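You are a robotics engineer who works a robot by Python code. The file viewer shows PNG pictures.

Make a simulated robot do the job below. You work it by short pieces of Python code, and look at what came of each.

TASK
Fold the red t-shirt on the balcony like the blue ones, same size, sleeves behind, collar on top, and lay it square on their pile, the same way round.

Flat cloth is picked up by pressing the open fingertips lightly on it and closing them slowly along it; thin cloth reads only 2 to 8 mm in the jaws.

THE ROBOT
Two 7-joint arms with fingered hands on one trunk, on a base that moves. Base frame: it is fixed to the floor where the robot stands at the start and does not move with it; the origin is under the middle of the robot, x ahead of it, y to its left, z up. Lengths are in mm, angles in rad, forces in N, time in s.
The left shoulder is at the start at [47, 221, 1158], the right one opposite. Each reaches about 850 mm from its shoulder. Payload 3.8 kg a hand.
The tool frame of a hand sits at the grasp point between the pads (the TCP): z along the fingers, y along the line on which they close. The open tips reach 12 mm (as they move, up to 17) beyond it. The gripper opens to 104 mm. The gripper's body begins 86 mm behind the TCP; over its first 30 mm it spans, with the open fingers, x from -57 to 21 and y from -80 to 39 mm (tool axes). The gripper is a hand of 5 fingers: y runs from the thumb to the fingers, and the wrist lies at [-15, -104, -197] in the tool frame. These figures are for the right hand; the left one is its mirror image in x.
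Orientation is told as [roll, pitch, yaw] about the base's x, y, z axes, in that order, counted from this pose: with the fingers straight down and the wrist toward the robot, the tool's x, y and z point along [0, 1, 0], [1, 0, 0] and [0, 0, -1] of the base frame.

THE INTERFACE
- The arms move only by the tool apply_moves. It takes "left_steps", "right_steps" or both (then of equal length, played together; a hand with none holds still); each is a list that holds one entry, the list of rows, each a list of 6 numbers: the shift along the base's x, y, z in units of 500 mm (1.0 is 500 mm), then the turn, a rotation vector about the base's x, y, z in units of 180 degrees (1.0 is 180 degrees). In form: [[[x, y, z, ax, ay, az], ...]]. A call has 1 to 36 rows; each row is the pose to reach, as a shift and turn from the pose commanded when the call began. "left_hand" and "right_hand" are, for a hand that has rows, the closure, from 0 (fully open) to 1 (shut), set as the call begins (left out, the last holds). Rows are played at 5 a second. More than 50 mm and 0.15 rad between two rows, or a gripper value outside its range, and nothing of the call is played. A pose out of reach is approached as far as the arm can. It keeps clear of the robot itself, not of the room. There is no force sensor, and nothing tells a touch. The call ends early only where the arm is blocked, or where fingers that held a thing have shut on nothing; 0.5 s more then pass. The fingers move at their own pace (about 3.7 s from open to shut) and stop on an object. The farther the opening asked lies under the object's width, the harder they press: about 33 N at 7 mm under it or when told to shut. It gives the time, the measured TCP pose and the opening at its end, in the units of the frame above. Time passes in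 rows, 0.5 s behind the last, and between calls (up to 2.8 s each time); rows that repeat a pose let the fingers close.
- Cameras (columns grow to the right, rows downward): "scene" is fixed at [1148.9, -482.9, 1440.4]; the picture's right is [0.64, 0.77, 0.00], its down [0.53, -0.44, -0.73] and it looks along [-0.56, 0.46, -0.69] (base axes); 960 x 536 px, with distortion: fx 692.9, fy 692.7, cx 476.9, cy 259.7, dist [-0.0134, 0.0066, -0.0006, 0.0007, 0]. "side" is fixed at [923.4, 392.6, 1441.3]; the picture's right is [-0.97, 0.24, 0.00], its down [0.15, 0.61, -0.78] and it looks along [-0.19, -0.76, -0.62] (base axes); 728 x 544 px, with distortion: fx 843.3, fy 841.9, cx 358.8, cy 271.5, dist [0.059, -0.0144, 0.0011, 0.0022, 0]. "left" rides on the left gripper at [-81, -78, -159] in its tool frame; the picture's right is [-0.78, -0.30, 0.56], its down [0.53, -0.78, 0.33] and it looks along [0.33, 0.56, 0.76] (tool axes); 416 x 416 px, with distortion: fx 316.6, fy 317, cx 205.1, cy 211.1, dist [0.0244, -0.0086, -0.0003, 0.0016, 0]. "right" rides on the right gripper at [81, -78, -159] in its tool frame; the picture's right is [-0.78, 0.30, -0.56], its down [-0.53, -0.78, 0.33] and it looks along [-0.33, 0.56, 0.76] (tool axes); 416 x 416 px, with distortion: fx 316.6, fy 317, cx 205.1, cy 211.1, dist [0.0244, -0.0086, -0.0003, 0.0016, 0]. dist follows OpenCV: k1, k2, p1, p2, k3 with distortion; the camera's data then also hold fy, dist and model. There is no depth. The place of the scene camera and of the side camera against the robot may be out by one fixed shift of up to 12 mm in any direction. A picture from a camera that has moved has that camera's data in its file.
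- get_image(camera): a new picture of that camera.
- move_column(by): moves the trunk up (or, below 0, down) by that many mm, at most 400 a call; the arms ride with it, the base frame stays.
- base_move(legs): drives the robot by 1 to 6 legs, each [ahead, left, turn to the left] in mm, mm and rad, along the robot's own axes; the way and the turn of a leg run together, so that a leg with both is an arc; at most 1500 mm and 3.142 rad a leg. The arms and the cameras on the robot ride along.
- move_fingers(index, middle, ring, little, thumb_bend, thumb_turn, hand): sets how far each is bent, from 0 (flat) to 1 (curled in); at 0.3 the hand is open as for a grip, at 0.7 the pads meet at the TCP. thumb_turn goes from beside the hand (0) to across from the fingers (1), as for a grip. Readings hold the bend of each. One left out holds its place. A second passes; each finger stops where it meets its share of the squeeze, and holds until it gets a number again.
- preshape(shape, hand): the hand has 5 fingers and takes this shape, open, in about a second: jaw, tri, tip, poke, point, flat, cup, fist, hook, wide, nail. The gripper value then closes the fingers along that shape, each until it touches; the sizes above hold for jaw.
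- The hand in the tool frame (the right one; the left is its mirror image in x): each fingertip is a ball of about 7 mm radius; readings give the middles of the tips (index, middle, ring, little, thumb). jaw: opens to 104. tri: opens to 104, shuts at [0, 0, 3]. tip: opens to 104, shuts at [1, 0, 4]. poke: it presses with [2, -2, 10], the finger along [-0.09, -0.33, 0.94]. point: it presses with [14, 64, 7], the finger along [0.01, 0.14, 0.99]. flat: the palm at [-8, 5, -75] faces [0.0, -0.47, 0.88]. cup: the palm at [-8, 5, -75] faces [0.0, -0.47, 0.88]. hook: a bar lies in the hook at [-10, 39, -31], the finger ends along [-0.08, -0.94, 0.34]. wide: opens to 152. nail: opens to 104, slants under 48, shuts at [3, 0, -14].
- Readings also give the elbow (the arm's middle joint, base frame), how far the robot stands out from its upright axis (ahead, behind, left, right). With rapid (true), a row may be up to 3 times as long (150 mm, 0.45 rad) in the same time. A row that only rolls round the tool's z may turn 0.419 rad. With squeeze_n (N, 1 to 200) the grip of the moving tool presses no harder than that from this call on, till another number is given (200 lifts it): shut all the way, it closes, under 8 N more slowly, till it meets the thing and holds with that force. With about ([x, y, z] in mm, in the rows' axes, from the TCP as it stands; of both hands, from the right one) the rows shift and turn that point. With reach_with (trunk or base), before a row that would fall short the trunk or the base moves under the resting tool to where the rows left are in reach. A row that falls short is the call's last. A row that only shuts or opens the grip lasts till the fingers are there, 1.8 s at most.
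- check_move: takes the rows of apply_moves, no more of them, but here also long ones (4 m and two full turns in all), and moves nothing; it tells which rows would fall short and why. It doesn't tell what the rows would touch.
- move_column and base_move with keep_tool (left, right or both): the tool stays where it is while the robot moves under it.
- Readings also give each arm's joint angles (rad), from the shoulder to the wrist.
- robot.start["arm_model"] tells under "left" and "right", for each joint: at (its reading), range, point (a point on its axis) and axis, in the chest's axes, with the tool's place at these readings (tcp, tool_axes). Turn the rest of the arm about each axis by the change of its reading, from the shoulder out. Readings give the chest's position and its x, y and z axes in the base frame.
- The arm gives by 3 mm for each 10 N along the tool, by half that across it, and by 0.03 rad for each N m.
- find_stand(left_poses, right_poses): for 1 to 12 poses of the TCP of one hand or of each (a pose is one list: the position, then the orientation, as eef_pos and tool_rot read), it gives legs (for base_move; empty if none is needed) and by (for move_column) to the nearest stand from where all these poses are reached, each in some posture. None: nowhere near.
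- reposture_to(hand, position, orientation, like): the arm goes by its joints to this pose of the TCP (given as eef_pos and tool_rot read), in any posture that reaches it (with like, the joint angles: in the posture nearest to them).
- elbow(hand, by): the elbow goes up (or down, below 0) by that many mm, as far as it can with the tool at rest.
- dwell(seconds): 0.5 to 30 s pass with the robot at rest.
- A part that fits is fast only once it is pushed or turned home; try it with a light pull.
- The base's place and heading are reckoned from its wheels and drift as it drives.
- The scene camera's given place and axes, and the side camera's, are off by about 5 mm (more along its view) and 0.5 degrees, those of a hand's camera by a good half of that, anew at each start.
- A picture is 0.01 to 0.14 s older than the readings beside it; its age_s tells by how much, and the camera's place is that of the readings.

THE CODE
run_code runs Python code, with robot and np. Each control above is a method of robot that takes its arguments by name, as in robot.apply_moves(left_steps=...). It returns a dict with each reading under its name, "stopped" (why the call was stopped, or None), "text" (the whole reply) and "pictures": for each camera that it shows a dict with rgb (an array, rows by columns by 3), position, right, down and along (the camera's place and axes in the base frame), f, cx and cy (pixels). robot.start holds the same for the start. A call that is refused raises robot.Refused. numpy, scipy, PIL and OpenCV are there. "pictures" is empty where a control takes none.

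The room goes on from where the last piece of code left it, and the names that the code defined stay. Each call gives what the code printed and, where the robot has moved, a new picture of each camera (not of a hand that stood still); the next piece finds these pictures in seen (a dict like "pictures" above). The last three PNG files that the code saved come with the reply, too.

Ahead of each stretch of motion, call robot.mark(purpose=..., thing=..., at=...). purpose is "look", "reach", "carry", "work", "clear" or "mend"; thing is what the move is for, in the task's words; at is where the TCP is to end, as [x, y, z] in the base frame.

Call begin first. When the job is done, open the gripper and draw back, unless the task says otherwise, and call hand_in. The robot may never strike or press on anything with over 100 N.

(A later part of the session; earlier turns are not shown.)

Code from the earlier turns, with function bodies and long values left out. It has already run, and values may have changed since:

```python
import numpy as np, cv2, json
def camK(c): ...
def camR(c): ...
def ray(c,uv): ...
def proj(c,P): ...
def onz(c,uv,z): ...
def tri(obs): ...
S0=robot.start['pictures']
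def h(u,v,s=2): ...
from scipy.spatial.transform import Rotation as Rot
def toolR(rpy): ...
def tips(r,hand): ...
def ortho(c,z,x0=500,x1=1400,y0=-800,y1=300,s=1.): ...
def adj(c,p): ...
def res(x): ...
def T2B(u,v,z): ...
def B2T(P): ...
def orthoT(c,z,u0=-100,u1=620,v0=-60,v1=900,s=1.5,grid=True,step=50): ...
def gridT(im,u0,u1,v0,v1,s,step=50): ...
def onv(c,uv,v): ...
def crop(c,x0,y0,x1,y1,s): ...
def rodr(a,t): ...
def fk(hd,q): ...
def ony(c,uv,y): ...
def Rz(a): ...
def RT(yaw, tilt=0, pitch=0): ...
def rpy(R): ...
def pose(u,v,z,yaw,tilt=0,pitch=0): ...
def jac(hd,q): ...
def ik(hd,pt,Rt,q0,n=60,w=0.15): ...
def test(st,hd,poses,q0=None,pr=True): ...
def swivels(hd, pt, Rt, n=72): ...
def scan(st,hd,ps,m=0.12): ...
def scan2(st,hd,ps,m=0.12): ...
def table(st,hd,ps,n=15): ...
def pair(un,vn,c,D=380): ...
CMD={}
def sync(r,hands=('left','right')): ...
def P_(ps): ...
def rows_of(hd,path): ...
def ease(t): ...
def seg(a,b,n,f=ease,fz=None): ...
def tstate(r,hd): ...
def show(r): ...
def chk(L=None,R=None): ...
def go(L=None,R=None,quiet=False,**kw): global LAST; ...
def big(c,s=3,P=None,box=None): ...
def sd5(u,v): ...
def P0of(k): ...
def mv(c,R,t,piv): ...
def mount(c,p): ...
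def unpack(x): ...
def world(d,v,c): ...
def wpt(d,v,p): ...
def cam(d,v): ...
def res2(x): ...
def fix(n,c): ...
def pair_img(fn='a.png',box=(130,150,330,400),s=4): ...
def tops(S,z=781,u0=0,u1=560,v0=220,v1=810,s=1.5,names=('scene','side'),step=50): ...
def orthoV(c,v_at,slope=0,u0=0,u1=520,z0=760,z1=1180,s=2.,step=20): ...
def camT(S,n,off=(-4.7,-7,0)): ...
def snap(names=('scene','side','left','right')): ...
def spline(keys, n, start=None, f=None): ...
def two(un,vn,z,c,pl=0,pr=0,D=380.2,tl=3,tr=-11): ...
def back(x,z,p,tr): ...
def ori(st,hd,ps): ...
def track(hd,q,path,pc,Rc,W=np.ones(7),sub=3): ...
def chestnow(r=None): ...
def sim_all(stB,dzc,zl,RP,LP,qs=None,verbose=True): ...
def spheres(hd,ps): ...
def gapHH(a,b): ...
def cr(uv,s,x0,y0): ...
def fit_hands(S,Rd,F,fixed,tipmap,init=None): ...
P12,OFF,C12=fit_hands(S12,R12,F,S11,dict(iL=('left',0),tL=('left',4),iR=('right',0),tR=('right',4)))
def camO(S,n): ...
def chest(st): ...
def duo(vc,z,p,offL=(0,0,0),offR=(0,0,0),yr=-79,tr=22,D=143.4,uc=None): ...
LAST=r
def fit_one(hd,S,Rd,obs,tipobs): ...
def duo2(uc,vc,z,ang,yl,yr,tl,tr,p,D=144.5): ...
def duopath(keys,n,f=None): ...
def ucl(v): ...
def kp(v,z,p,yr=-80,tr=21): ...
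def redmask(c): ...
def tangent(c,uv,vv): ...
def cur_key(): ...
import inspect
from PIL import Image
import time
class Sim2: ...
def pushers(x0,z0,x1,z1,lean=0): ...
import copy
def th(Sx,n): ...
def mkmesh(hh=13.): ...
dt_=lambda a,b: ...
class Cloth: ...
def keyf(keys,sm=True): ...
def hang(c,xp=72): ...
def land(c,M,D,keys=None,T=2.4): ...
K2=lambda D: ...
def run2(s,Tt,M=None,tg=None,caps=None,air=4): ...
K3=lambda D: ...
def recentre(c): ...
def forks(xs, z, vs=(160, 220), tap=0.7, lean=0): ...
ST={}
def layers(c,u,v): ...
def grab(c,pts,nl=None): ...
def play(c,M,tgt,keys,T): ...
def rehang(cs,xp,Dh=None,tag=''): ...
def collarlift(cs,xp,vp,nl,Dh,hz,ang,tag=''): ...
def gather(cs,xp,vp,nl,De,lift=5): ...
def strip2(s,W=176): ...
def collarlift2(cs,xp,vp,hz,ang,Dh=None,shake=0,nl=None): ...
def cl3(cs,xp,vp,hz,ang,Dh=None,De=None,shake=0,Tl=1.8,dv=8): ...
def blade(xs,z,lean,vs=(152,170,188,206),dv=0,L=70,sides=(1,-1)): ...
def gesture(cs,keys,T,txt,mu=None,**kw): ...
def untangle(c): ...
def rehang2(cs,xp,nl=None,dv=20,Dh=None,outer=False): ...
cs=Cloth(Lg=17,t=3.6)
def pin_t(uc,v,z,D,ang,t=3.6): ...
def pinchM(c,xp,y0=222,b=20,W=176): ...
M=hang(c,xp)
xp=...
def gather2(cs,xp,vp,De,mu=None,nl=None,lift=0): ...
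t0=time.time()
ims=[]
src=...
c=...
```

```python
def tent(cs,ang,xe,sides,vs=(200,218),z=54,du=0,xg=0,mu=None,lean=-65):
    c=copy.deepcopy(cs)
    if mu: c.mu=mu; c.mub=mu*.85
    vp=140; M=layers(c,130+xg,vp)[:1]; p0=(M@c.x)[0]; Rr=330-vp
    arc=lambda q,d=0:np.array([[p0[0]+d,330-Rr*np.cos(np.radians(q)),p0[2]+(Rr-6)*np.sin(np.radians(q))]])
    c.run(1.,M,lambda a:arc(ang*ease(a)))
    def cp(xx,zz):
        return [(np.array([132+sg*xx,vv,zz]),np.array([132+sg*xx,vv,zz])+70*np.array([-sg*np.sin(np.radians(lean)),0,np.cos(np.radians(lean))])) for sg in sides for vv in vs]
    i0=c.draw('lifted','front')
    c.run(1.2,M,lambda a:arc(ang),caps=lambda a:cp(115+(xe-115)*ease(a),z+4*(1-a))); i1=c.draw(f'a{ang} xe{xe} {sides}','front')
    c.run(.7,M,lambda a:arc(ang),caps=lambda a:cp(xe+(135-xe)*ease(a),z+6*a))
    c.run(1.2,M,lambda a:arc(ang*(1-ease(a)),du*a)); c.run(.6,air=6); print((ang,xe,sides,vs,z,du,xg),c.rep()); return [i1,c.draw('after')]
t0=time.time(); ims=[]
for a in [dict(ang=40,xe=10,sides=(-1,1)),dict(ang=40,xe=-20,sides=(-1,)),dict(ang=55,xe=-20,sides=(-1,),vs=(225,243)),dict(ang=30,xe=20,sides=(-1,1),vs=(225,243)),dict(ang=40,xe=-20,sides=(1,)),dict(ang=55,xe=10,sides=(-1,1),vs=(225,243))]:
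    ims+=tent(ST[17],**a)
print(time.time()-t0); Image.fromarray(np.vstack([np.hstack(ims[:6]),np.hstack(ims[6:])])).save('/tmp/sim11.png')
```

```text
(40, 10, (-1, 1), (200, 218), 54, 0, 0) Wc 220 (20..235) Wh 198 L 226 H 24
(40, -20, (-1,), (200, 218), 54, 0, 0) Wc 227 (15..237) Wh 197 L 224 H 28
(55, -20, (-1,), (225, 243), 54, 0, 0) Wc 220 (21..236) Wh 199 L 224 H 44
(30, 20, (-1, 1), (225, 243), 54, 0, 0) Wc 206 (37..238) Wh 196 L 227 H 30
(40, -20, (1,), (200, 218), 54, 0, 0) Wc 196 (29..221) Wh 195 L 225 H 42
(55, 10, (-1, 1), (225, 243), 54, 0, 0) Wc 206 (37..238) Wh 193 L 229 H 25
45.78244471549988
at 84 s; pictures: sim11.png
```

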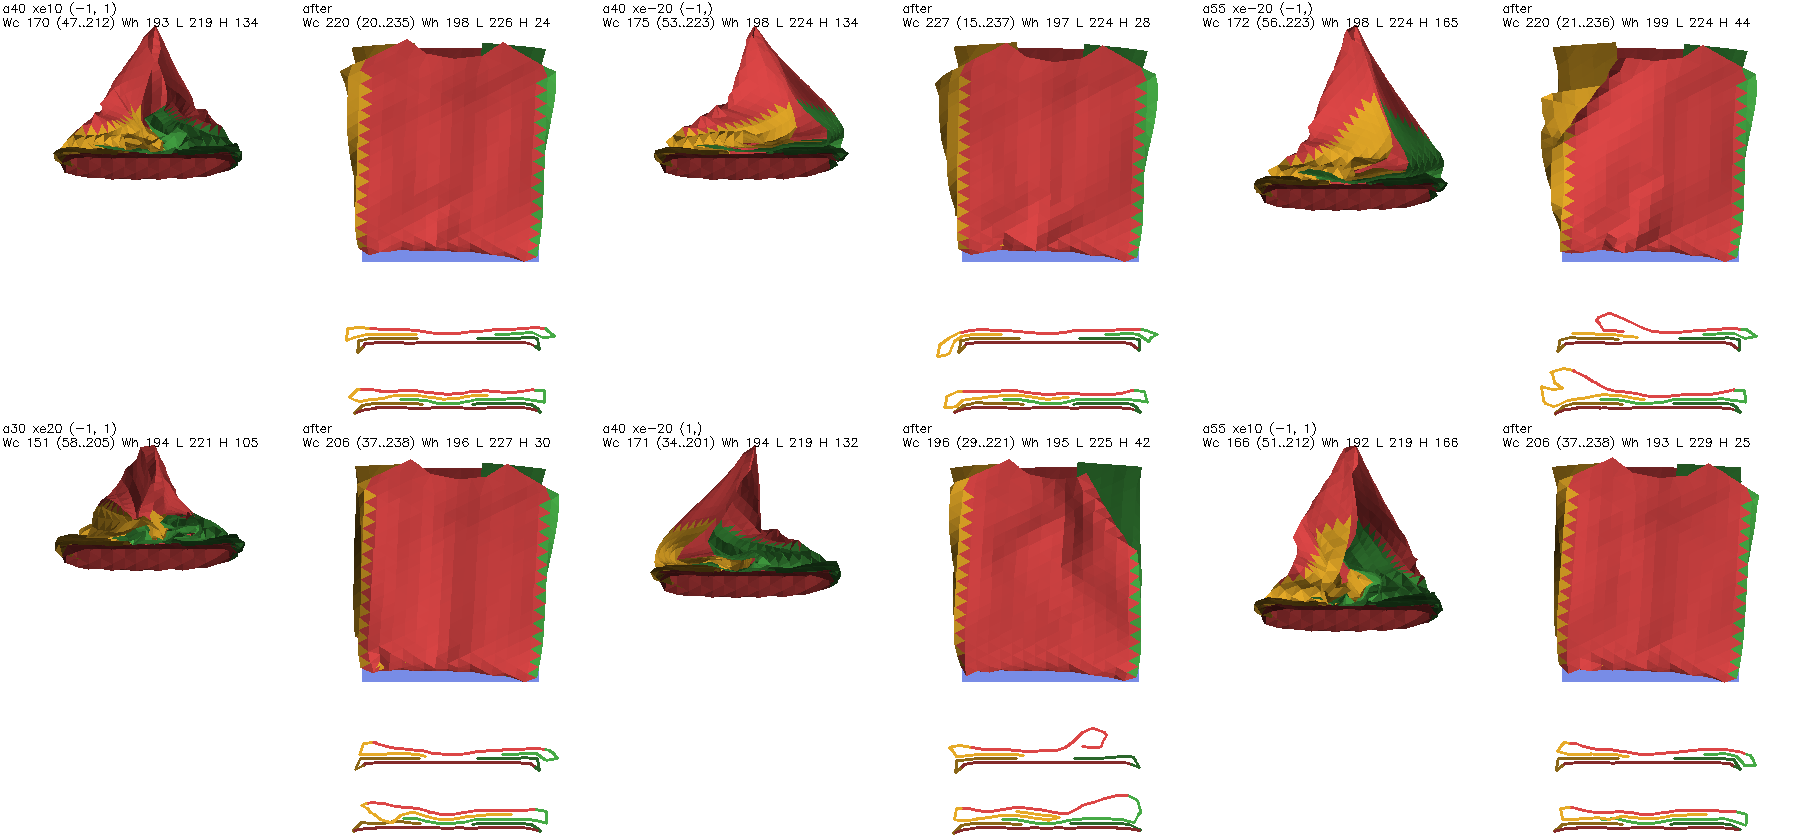

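```python
def PT(hd,u,v,z,yaw,tilt,pitch):
    o=OFF[hd]; return (u-o[0],v-o[1],z-o[2],yaw,tilt,pitch)
curL=tuple(B2T(CMD['left'][0]))+(-88.5,-11.5,-10); curR=tuple(B2T(CMD['right'][0]))+(-83,21,-10)
print(curL,curR, np.degrees(Rot.from_matrix(P_(curL)[1]@CMD['left'][1].T).magnitude()),np.degrees(Rot.from_matrix(P_(curR)[1]@CMD['right'][1].T).magnitude()))
pc,Rc=chestnow()
for yr,tr_,pr in [(-83,14,0),(-75,14,0),(-70,14,0),(-80,20,-5),(-45,10,0),(0,0,0)]:
    path=spline([(0,curR),(.55,PT('right',8,240,885,(yr-83)/2 if yr>-60 else yr,tr_,pr-3)),(1,PT('right',8,197,838,yr,tr_,pr))],14)+[P_(PT('right',45,197,840,yr,tr_,pr))]
    o=track('right',LAST['right_joint angles'],path,pc,Rc)
    print(yr,tr_,pr,'elbow min v',min(a[1][1] for a in o).round(),'end',o[-2][1].round(),o[-1][1].round(),'margin',np.min([a[2] for a in o],0).round(2),'err',max(a[3] for a in o).round(1))
path=spline([(0,curL),(.55,PT('left',252,240,885,-88,-6,-3)),(1,PT('left',256,197,838,-84,-4,0))],14)+[P_(PT('left',218,197,840,-90,-4,0))]
o=track('left',LAST['left_joint angles'],path,pc,Rc); print('left',o[-1][1].round(),np.min([a[2] for a in o],0).round(2),max(a[3] for a in o))
```

```text
(np.float64(213.46949300105052), np.float64(345.6878071413602), np.float64(906.0000000000001), -88.5, -11.5, -10) (np.float64(41.63050699894944), np.float64(336.58246956453337), np.float64(902.0000000000001), -83, 21, -10) 0.0 3.0000000000000036
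-83 14 0 elbow min v 139.0 end [-343.  139. 1106.] [-314.  150. 1103.] margin [1.4 0.6 1.3 0.7 2.3 0.1 0.7] err 0.0
-75 14 0 elbow min v 121.0 end [-349.  121. 1116.] [-320.  132. 1112.] margin [1.4 0.6 1.2 0.6 2.3 0.2 0.8] err 0.0
-70 14 0 elbow min v 110.0 end [-352.  110. 1123.] [-324.  121. 1118.] margin [1.4 0.6 1.2 0.6 2.3 0.2 0.8] err 0.0
-80 20 -5 elbow min v 132.0 end [-349.  132. 1109.] [-321.  143. 1106.] margin [1.4 0.6 1.2 0.7 2.3 0.1 0.7] err 0.0
-45 10 0 elbow min v 76.0 end [-358.   76. 1150.] [-331.   85. 1143.] margin [1.4 0.6 1.2 0.6 2.3 0.2 0.8] err 0.0
0 0 0 elbow min v 37.0 end [-341.   37. 1195.] [-312.   43. 1190.] margin [1.4 0.6 1.  0.6 2.4 0.2 0.8] err 0.0
left [  49.  504. 1204.] [1.6 0.3 1.7 0.2 1.4 1.  1.9] 13.08257189937117
at 84 s; pictures: none, as the robot has not moved
```

```python
curR=curR[:3]+(-80,21,-10)
def appr(pl,zl=838):
    L=spline([(0,curL),(.35,PT('left',232,268,902,-87,-8,-8)),(.7,PT('left',250,208,880,-83,-4,pl)),(1,PT('left',254,200,zl,-82,-3,pl))],14,f=ease)
    R=spline([(0,curR),(.35,PT('right',24,266,902,-82,19,-7)),(.7,PT('right',10,206,880,-85,16,-2)),(1,PT('right',9,198,838,-86,15,0))],14,f=ease)
    return L,R
for pl in (0,-4):
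    L,R=appr(pl); chk(L,R)
    o=track('left',LAST['left_joint angles'],L,pc,Rc); print([ (round(a[0][3],2),round(a[3],1)) for a in o[-6:]])
print(LAST['text'][:1500])
```

```text
left hand would fall short: row 13, 14 (row 13: the arm is stretched; short by 9.0 mm and 0.0 rad; the last pose is in reach with the trunk moved by -100.0 mm; with reach_with the robot looks for a place from which the rows are in reach)
left fingertips at the last pose, as now bent (base frame): [[858.0, -457.0, 835.0], [872.0, -434.0, 886.0], [890.0, -434.0, 893.0], [901.0, -434.0, 899.0], [864.0, -415.0, 836.0]]
right fingertips at the last pose, as now bent (base frame): [[613.0, -389.0, 831.0], [597.0, -358.0, 878.0], [581.0, -352.0, 882.0], [569.0, -348.0, 885.0], [623.0, -345.0, 832.0]]
[(np.float64(0.63), np.float64(0.0)), (np.float64(0.52), np.float64(0.0)), (np.float64(0.35), np.float64(0.0)), (np.float64(0.2), np.float64(2.9)), (np.float64(0.2), np.float64(5.8)), (np.float64(0.2), np.float64(6.8))]
left hand would fall short: row 14 (row 14: the arm is stretched; short by 3.0 mm and 0.0 rad; the last pose is in reach with the trunk moved by -100.0 mm; with reach_with the robot looks for a place from which the rows are in reach)
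left fingertips at the last pose, as now bent (base frame): [[858.0, -458.0, 837.0], [873.0, -431.0, 886.0], [890.0, -430.0, 892.0], [902.0, -429.0, 899.0], [864.0, -415.0, 835.0]]
right fingertips at the last pose, as now bent (base frame): [[613.0, -389.0, 831.0], [597.0, -358.0, 878.0], [581.0, -352.0, 882.0], [569.0, -348.0, 885.0], [623.0, -345.0, 832.0]]
[(np.float64(0.7), np.float64(0.0)), (np.float64(0.61), np.float64(0.0)), (np.float64(0.49), np.float64(0.0)), (np.float64(0.31), np.float64(0.0)), (np.float64(0.23), np.float64(2.3)), (np.float64(0.23), np.float64(3.4))]
time: 83.8
left_eef_pos: [854.8, -289.8, 906.6]
left_tool_rot: [-0.204, -0.175, -1.8]
left_finger_gap: 29.2
left_shape: tip
left_bend: [0.59, 0.93, 0.95, 0.96, 0.59, 1.0]
left_fingertips: [[0.5, 21.0, 4.5], [7.3, -4.1, -46.4], [24.3, -6.9, -55.6], [36.2, -9.2, -62.2], [-0.8, -21.8, 3.6]]
left_joint angles: [0.41, 0.546, -0.602, 1.346, 1.422, -0.969, -0.866]
left_elbow: [794.0, 119.2, 1138.1]
right_eef_pos: [687.5, -248.6, 902.0]
right_tool_rot: [0.372, -0.162, -1.752]
right_finger_gap: 30.2
right_shape: tip
right_bend: [0.58, 0.93, 0.95, 0.96, 0.59, 1.0]
right_fingertips: [[0.2, 21.5, 3.6], [-9.2, -4.0, -47.1], [-24.8, -7.2, -55.9], [-36.8, -8.3, -62.1], [0.2, -23.3, 2.9]]
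right_joint angles: [0.272, 0.143, -1.346, 1.663, -0.559, -1.84, 2.264]
right_elbow: [341.0, -264.9, 1084.9]
left joints allow a turn about the tool's z of: [1.047, -3.491]
right joints allow a turn about the tool's z of: [0.873, -2.967]
trunk travel left (down, up): [-435.0, 21.0]
robot x, y, heading: [444.7, -35.6, -0.799]
stands out: [540.0, 370.0, 440.0, 330.0]
chest position: [422.6, -12.1, 1365.5]
chest axes: [[0.697, -0.7171, -0.0019], [0.7171, 0.697, -0.0003], [0.0015, -0.0012, 1.0]]
at 84 s; pictures: scene, side
```

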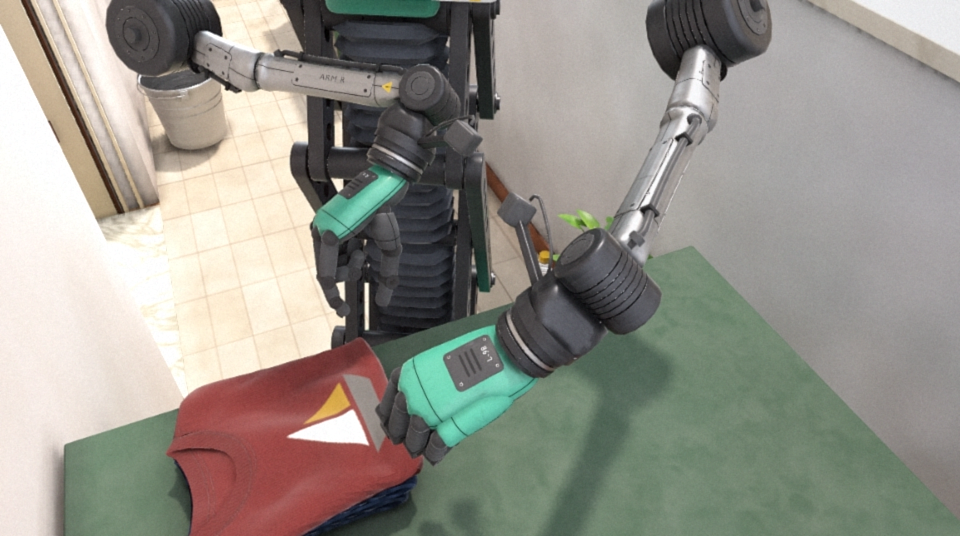

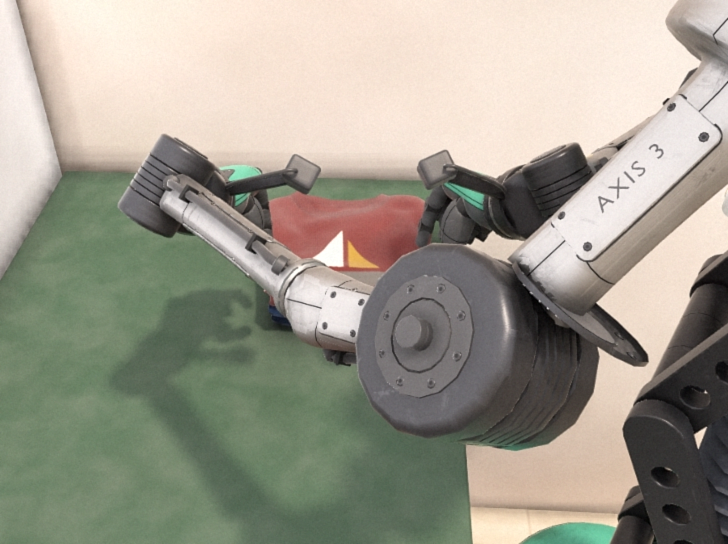

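```python
HL=PT('left',254,200,884,-83,-3,0); HR=PT('right',9,198,884,-87,15,0)
L=spline([(0,curL),(.5,PT('left',232,268,900,-86,-8,-6)),(1,HL)],9,f=ease)
R=spline([(0,curR),(.5,PT('right',23,266,900,-83,18,-6)),(1,HR)],9,f=ease)
chk(L,R)
o=track('right',LAST['right_joint angles'],R,pc,Rc); print([a[1].round().tolist() for a in o[::2]],np.min([a[2] for a in o],0).round(2))
ol=track('left',LAST['left_joint angles'],L,pc,Rc); print(ol[-1][0].round(2),ol[-1][1])
print(min(gapHH(a,b) for a,b in zip(L,R)))
for x in (87,80,72,65):
    print(x,gapHH(P_(PT('left',132+x,200,840,-92,-3,0)),P_(PT('right',132-x,198,840,-82,15,0))),gapHH(P_(PT('left',132+x,200,840,-92,-8,0)),P_(PT('right',132-x,198,840,-82,20,0))))
```

```text
every row is in reach
left fingertips at the last pose, as now bent (base frame): [[857.0, -457.0, 881.0], [872.0, -434.0, 932.0], [890.0, -434.0, 939.0], [901.0, -434.0, 945.0], [865.0, -415.0, 882.0]]
right fingertips at the last pose, as now bent (base frame): [[612.0, -389.0, 877.0], [597.0, -358.0, 924.0], [581.0, -351.0, 928.0], [569.0, -347.0, 931.0], [623.0, -345.0, 878.0]]
[[-288.0, 218.0, 1085.0], [-301.0, 196.0, 1088.0], [-320.0, 168.0, 1095.0], [-336.0, 144.0, 1103.0], [-343.0, 135.0, 1108.0]] [1.4 0.6 1.2 0.7 2.3 0.2 0.7]
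[ 0.9  0.1 -0.8  0.6  1.1 -0.8 -0.8] [  63.9  543.1 1189.3]
68.18729365403802
87 39.844253858006766 70.93092878754715
80 25.927009249300312 56.953099666429665
72 10.073928360332808 40.98737540545592
65 -3.702140927038691 27.030021248763106
at 84 s; pictures: scene, side
```

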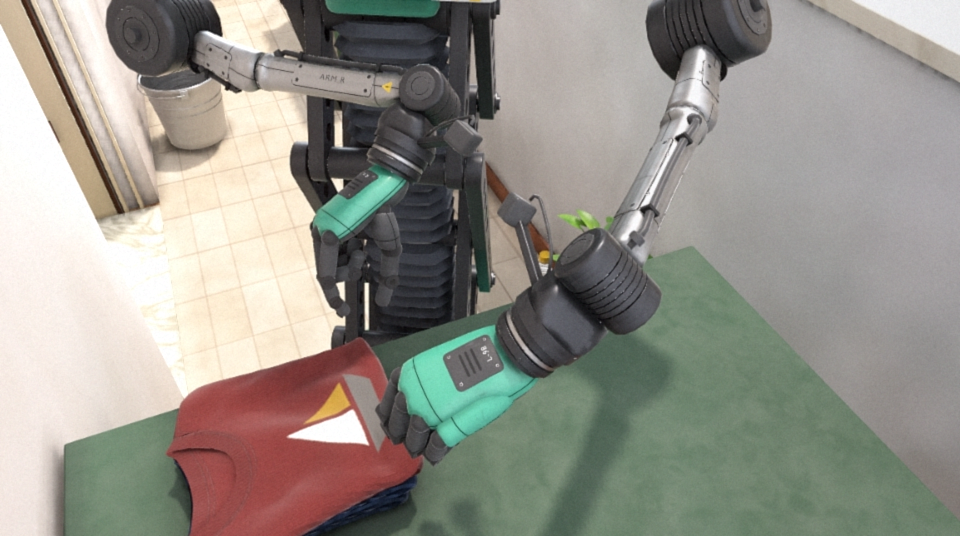

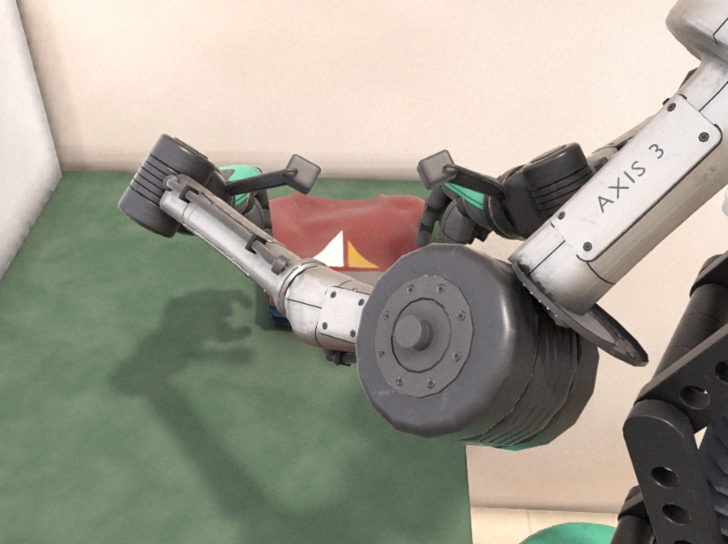

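```python
robot.mark(purpose='mend',thing='red t-shirt, shoulders wider than the pile',at=[float(x) for x in L[-1][0]])
r=go(L,R,left_hand=0.46,right_hand=0.46)
S=snap(); S20=S; R20=r
ims=[orthoT(camO(S,n) if n in('left','right') else fix(n,S[n]),834,-10,290,60,380,s=2,step=25) for n in ['scene','left','right']]
Image.fromarray(np.hstack(ims)).save('/tmp/o1.png')
Image.fromarray(np.hstack([big(S['left'],2),big(S['right'],2)])).save('/tmp/h1.png')
```

```text
t 86.1 stopped None chest [422.3, -12.3, 1365.5]
  left [261.6 207.6 886.7] [-82.8  -2.9   0. ] cmd [262.1 207.4 885. ] gap 54.8 elbow [63.0, 546.0, 1187.0] q [0.84, 0.06, -0.79, 0.63, 1.11, -0.84, -0.78]
     tips [[0.5, 35.0, 5.0], [7.3, -4.1, -46.4], [24.3, -6.9, -55.6], [36.2, -9.2, -62.2], [-0.5, -35.5, 2.5]] z [881.7 932.7 941.  947.  884.2]
  right [  7.5 204.  881.5] [-86.9  15.1  -0.1] cmd [  8.  203.4 881. ] gap 54.8 elbow [-345.0, 137.0, 1106.0] q [0.23, 0.5, -1.08, 1.87, -0.26, -1.66, 2.16]
     tips [[-0.1, 35.8, 3.1], [-9.2, -4.0, -47.1], [-24.8, -7.2, -55.9], [-36.8, -8.3, -62.1], [0.1, -36.0, 2.2]] z [878.6 924.6 929.  931.8 879.3]
at 86 s; pictures: scene, right, left, side, o1.png, h1.png
```

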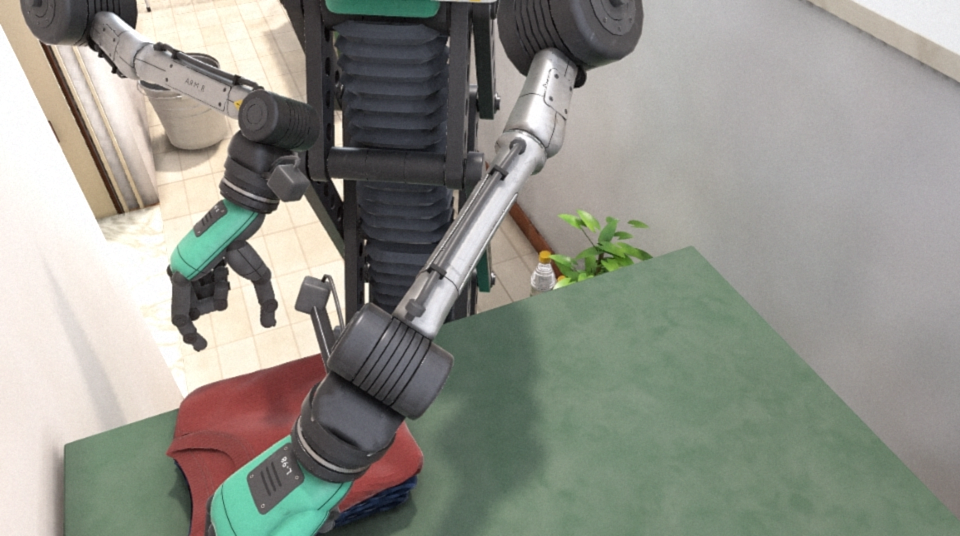

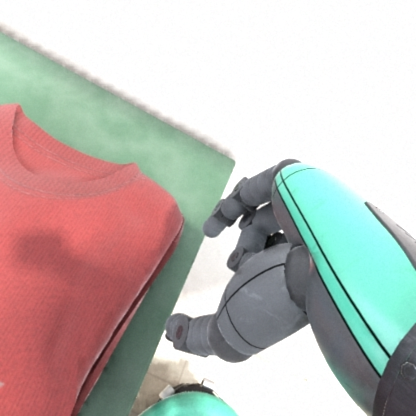

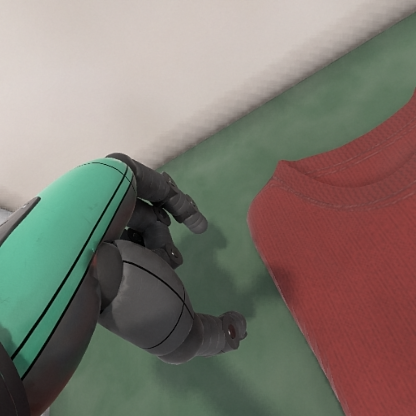

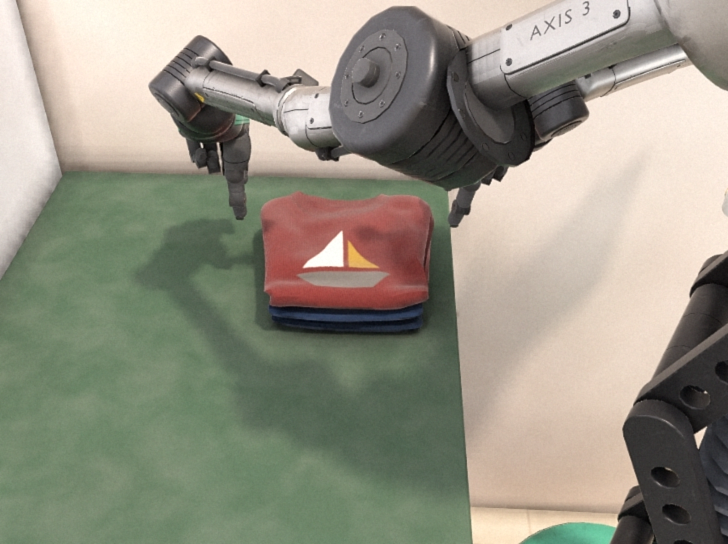

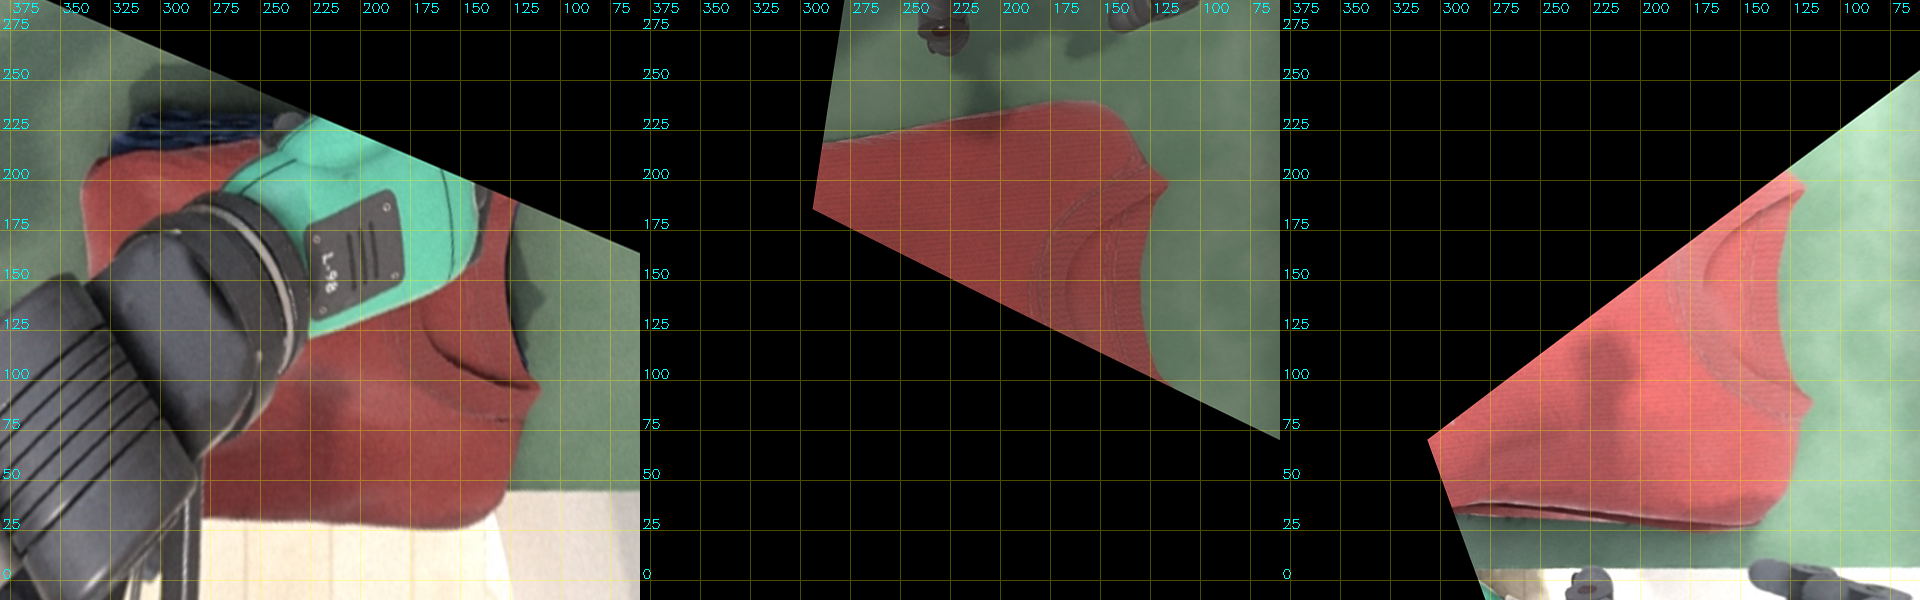

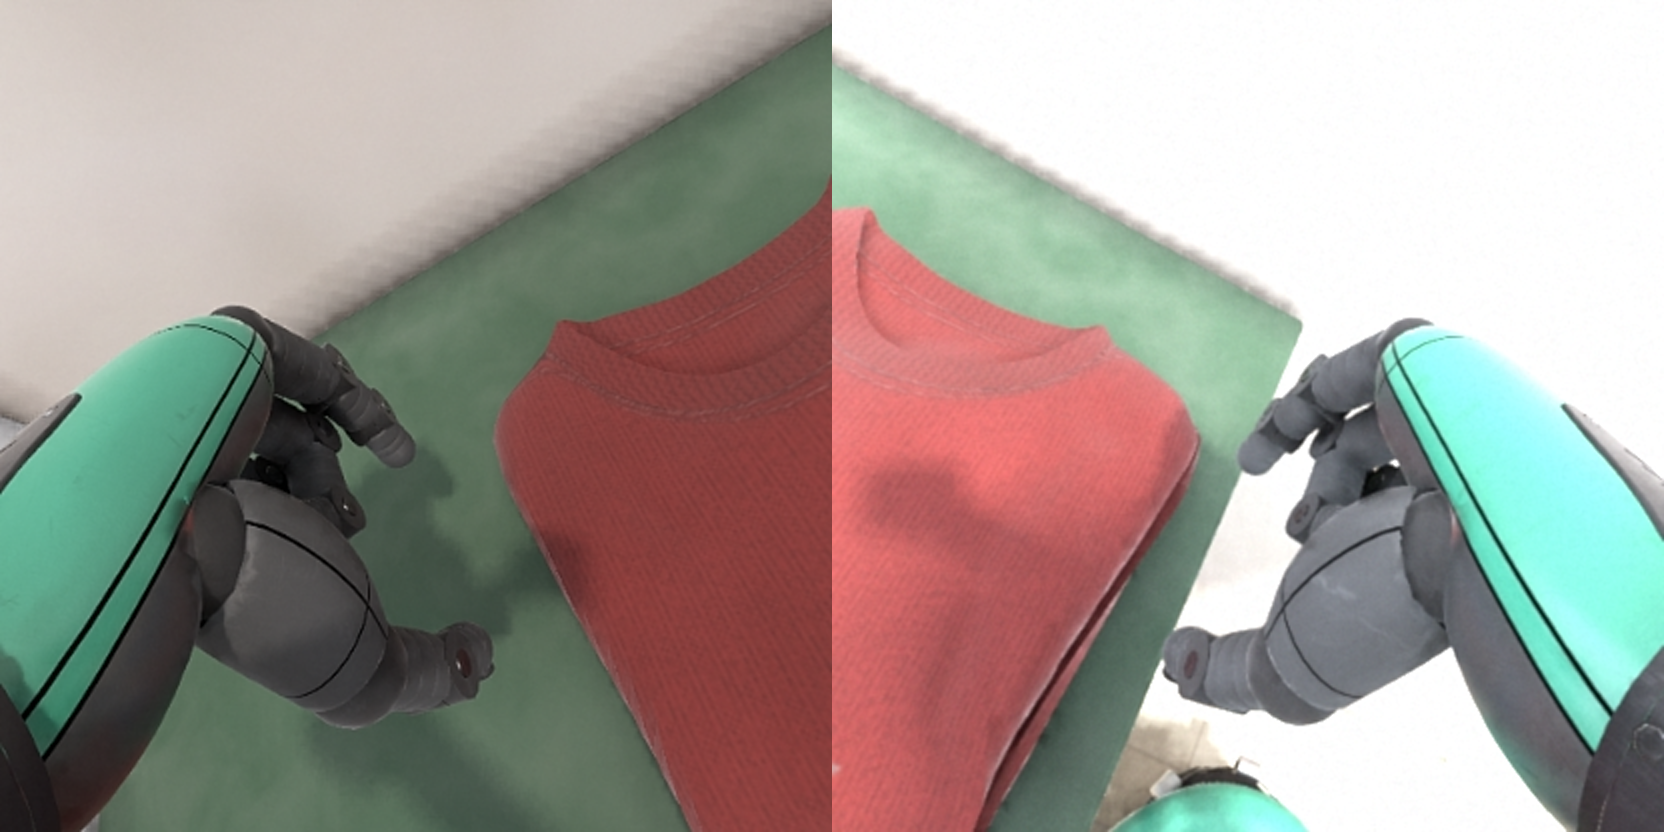

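```python
a=big(S['side'],5,box=(240,175,460,345)); b=big(S0['side'],5,box=(240,175,460,345))
Image.fromarray(np.vstack([a,b])).save('/tmp/s1.png')
Image.fromarray(np.hstack([big(S['right'],4,box=(0,90,250,416)),big(S['left'],4,box=(166,90,416,416))])).save('/tmp/s2.png')
Image.fromarray(big(S['scene'],5,box=(150,250,450,536))).save('/tmp/s3.png')
```

```text
at 86 s; pictures: s1.png, s2.png, s3.png
```

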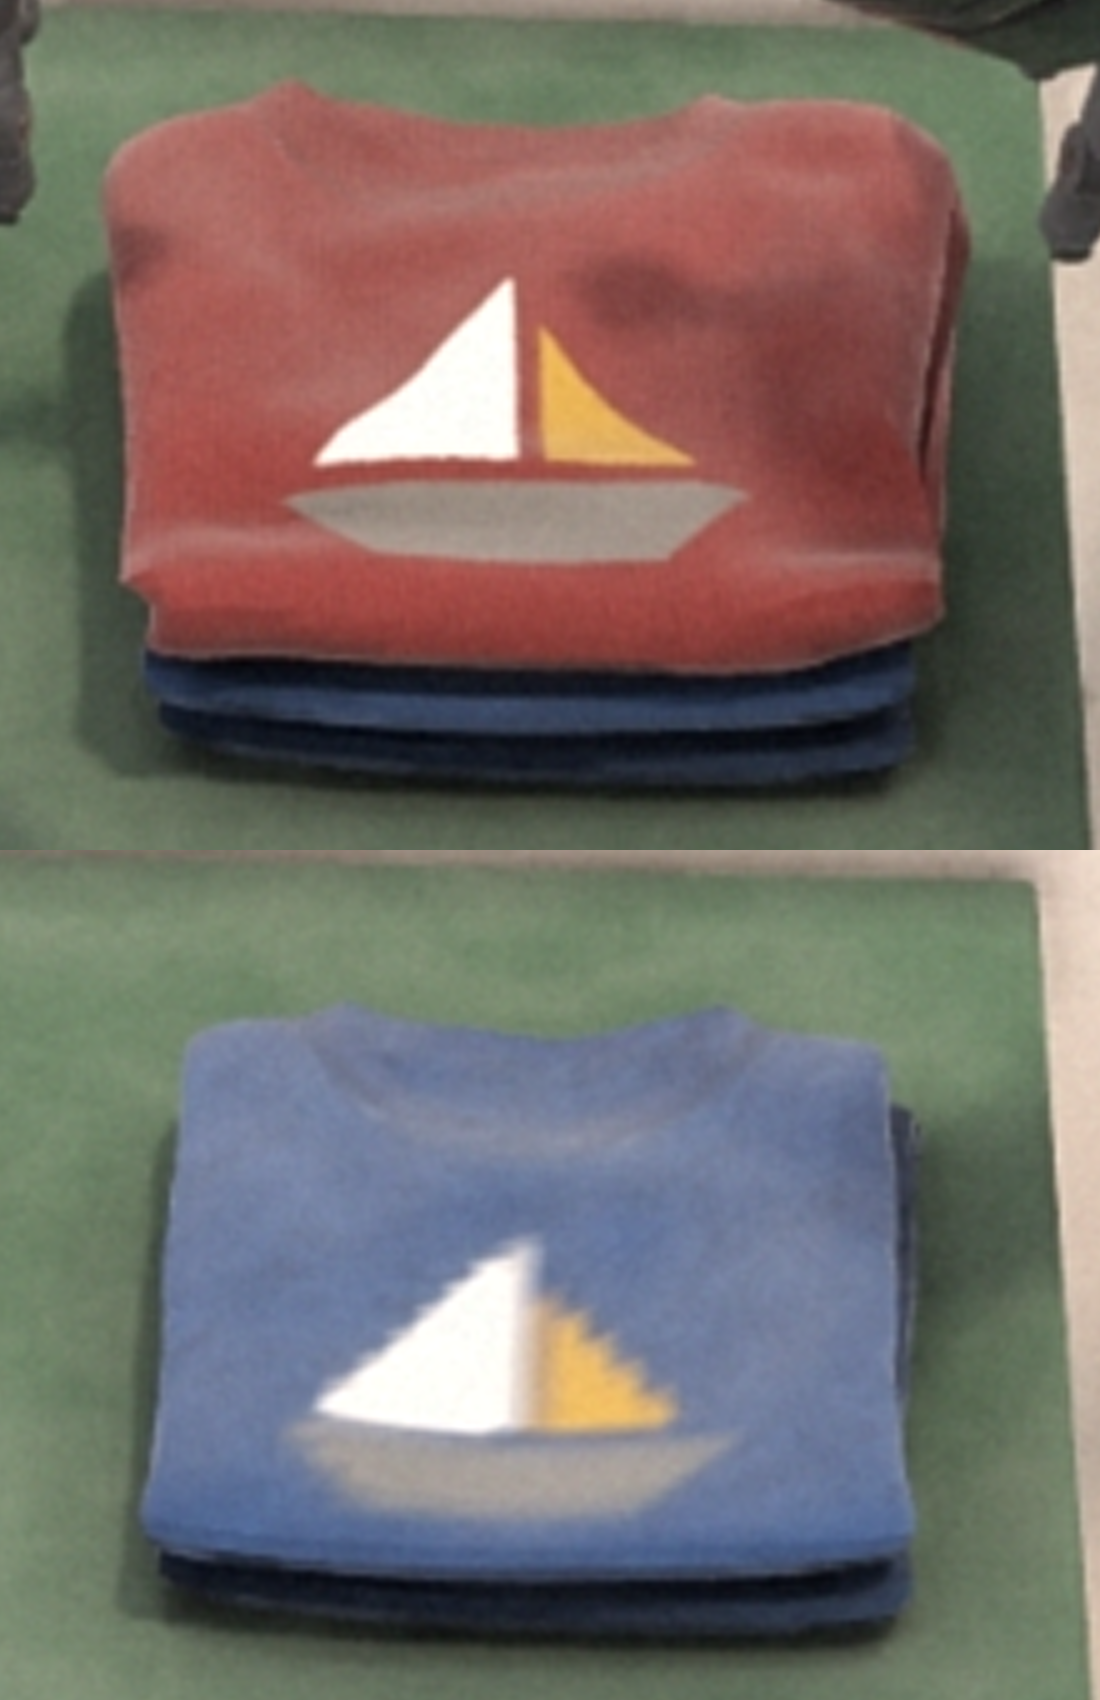

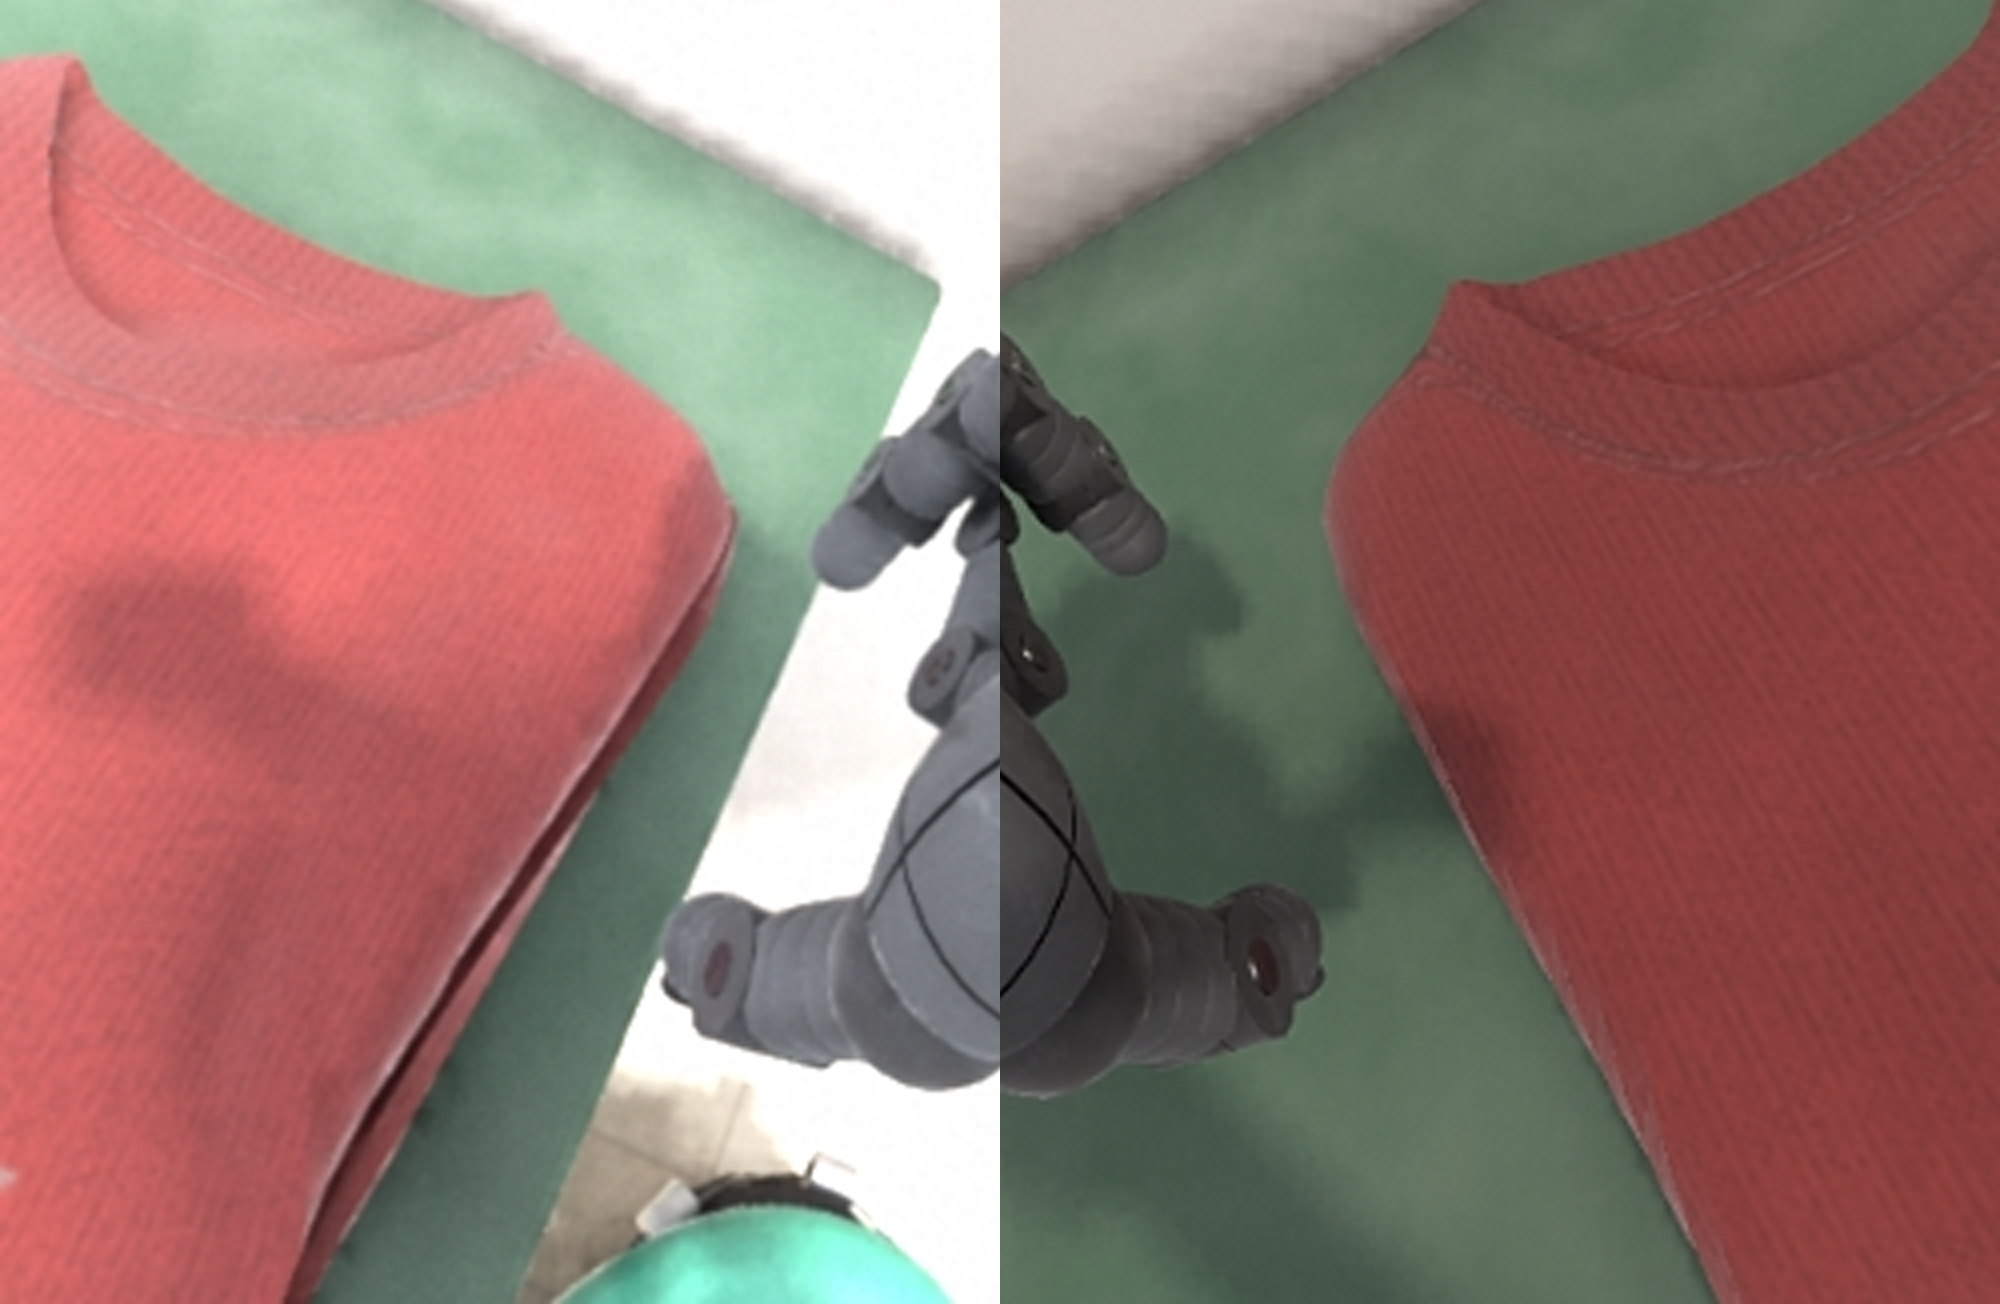

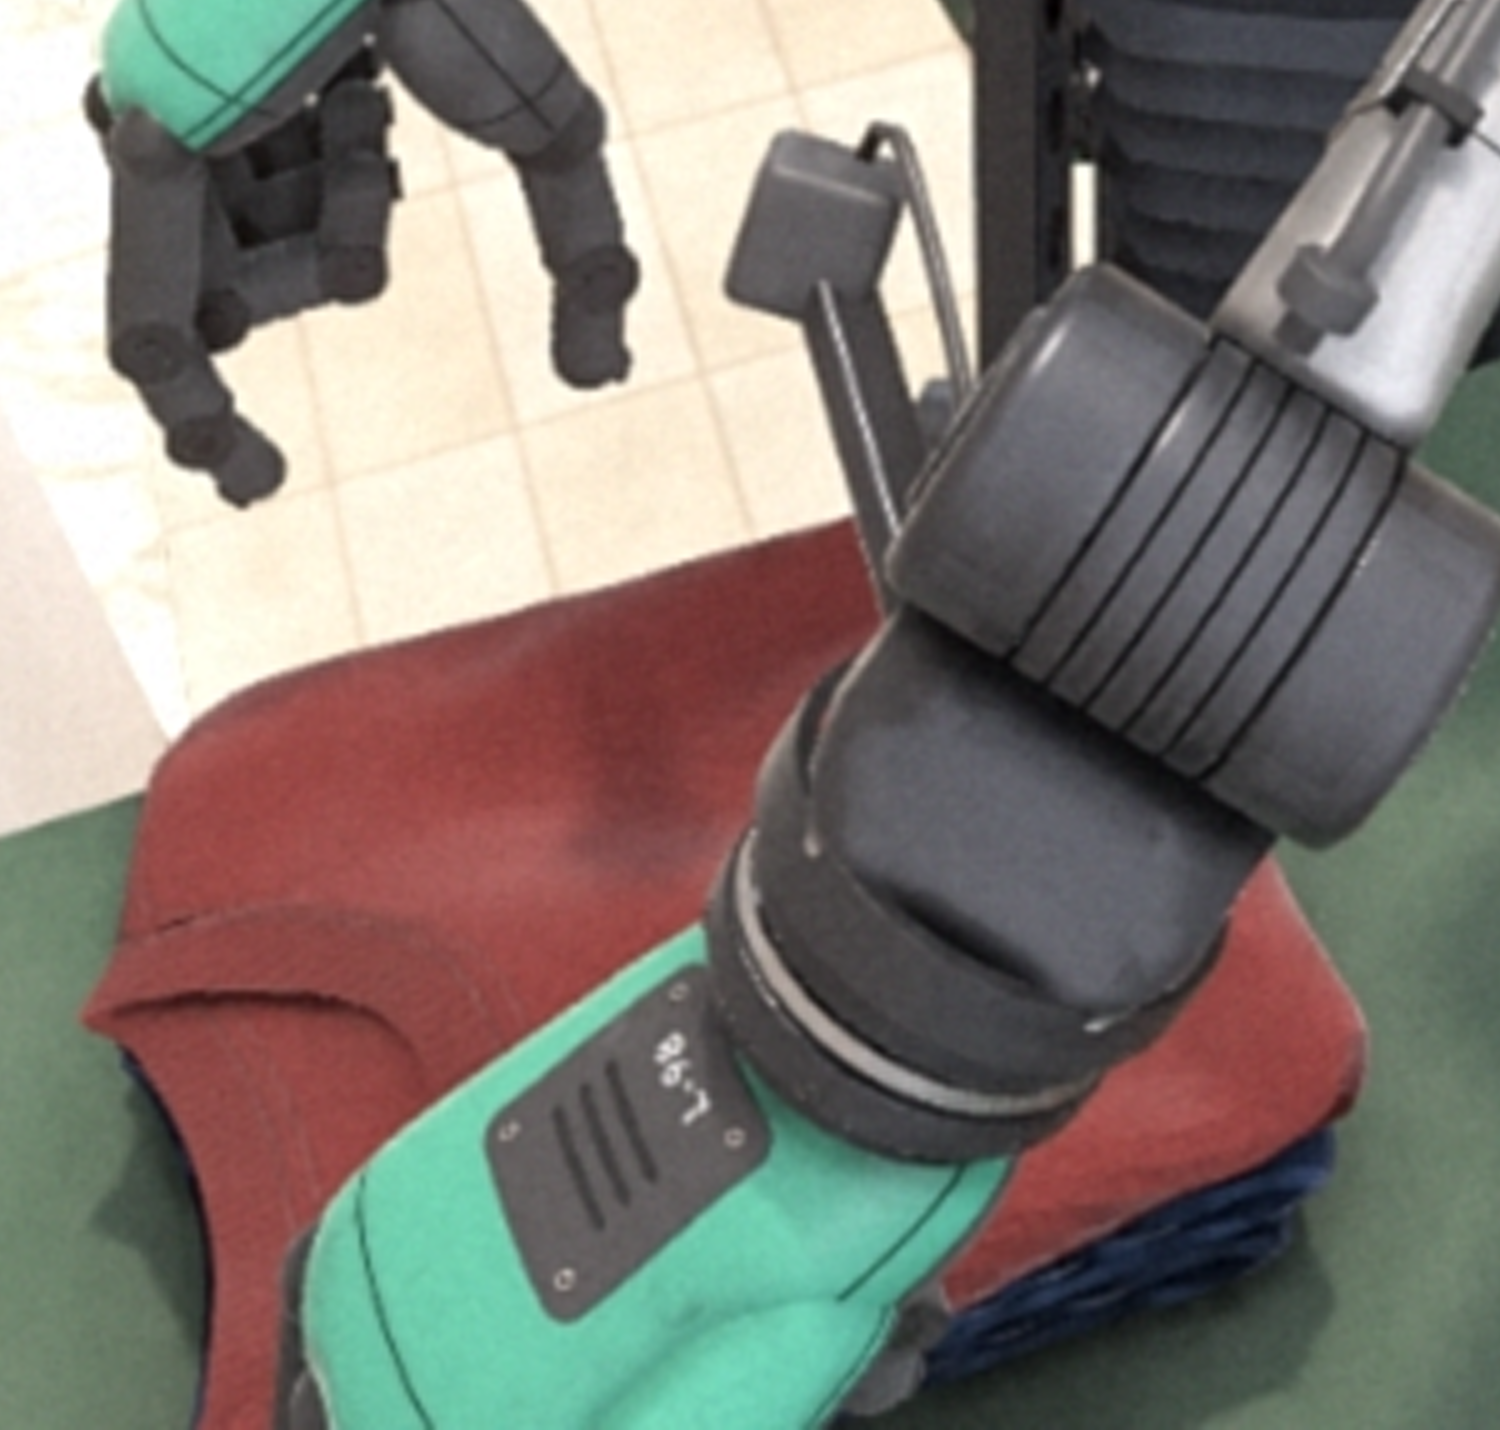

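```python
robot.mark(purpose='mend',thing='red t-shirt, shoulders wider than the pile',at=[float(x) for x in CMD['left'][0]-np.array([0,0,60])])
r=robot.move_column(by=-60); sync(r); show(r)
S=snap(); S21=S; R21=r
Image.fromarray(big(S['side'],4,box=(200,120,500,345))).save('/tmp/s1.png')
Image.fromarray(np.hstack([big(S['left'],2),big(S['right'],2)])).save('/tmp/h1.png')
```

```text
t 87.4 stopped None chest [425.9, -15.4, 1305.1]
  left [261.8 208.5 827.3] [-82.8  -2.9  -0.1] cmd [261.8 208.5 827.3] gap 54.8 elbow [50.0, 541.0, 1108.0] q [0.77, 0.0, -0.5, 0.7, 0.84, -0.93, -0.82]
     tips [[0.5, 35.0, 5.0], [7.3, -4.1, -46.4], [24.3, -6.9, -55.6], [36.2, -9.2, -62.2], [-0.5, -35.5, 2.5]] z [822.3 873.3 881.6 887.6 824.8]
  right [  7.3 204.1 822. ] [-86.8  14.8   0.1] cmd [  7.3 204.1 822. ] gap 54.8 elbow [-391.0, 272.0, 1014.0] q [-0.19, 0.13, -0.59, 1.89, -0.67, -1.45, 1.72]
     tips [[-0.1, 35.8, 3.1], [-9.2, -4.0, -47.1], [-24.8, -7.2, -55.9], [-36.8, -8.3, -62.1], [0.1, -36.0, 2.2]] z [818.9 865.2 869.7 872.7 820. ]
at 87 s; pictures: scene, right, left, side, s1.png, h1.png
```

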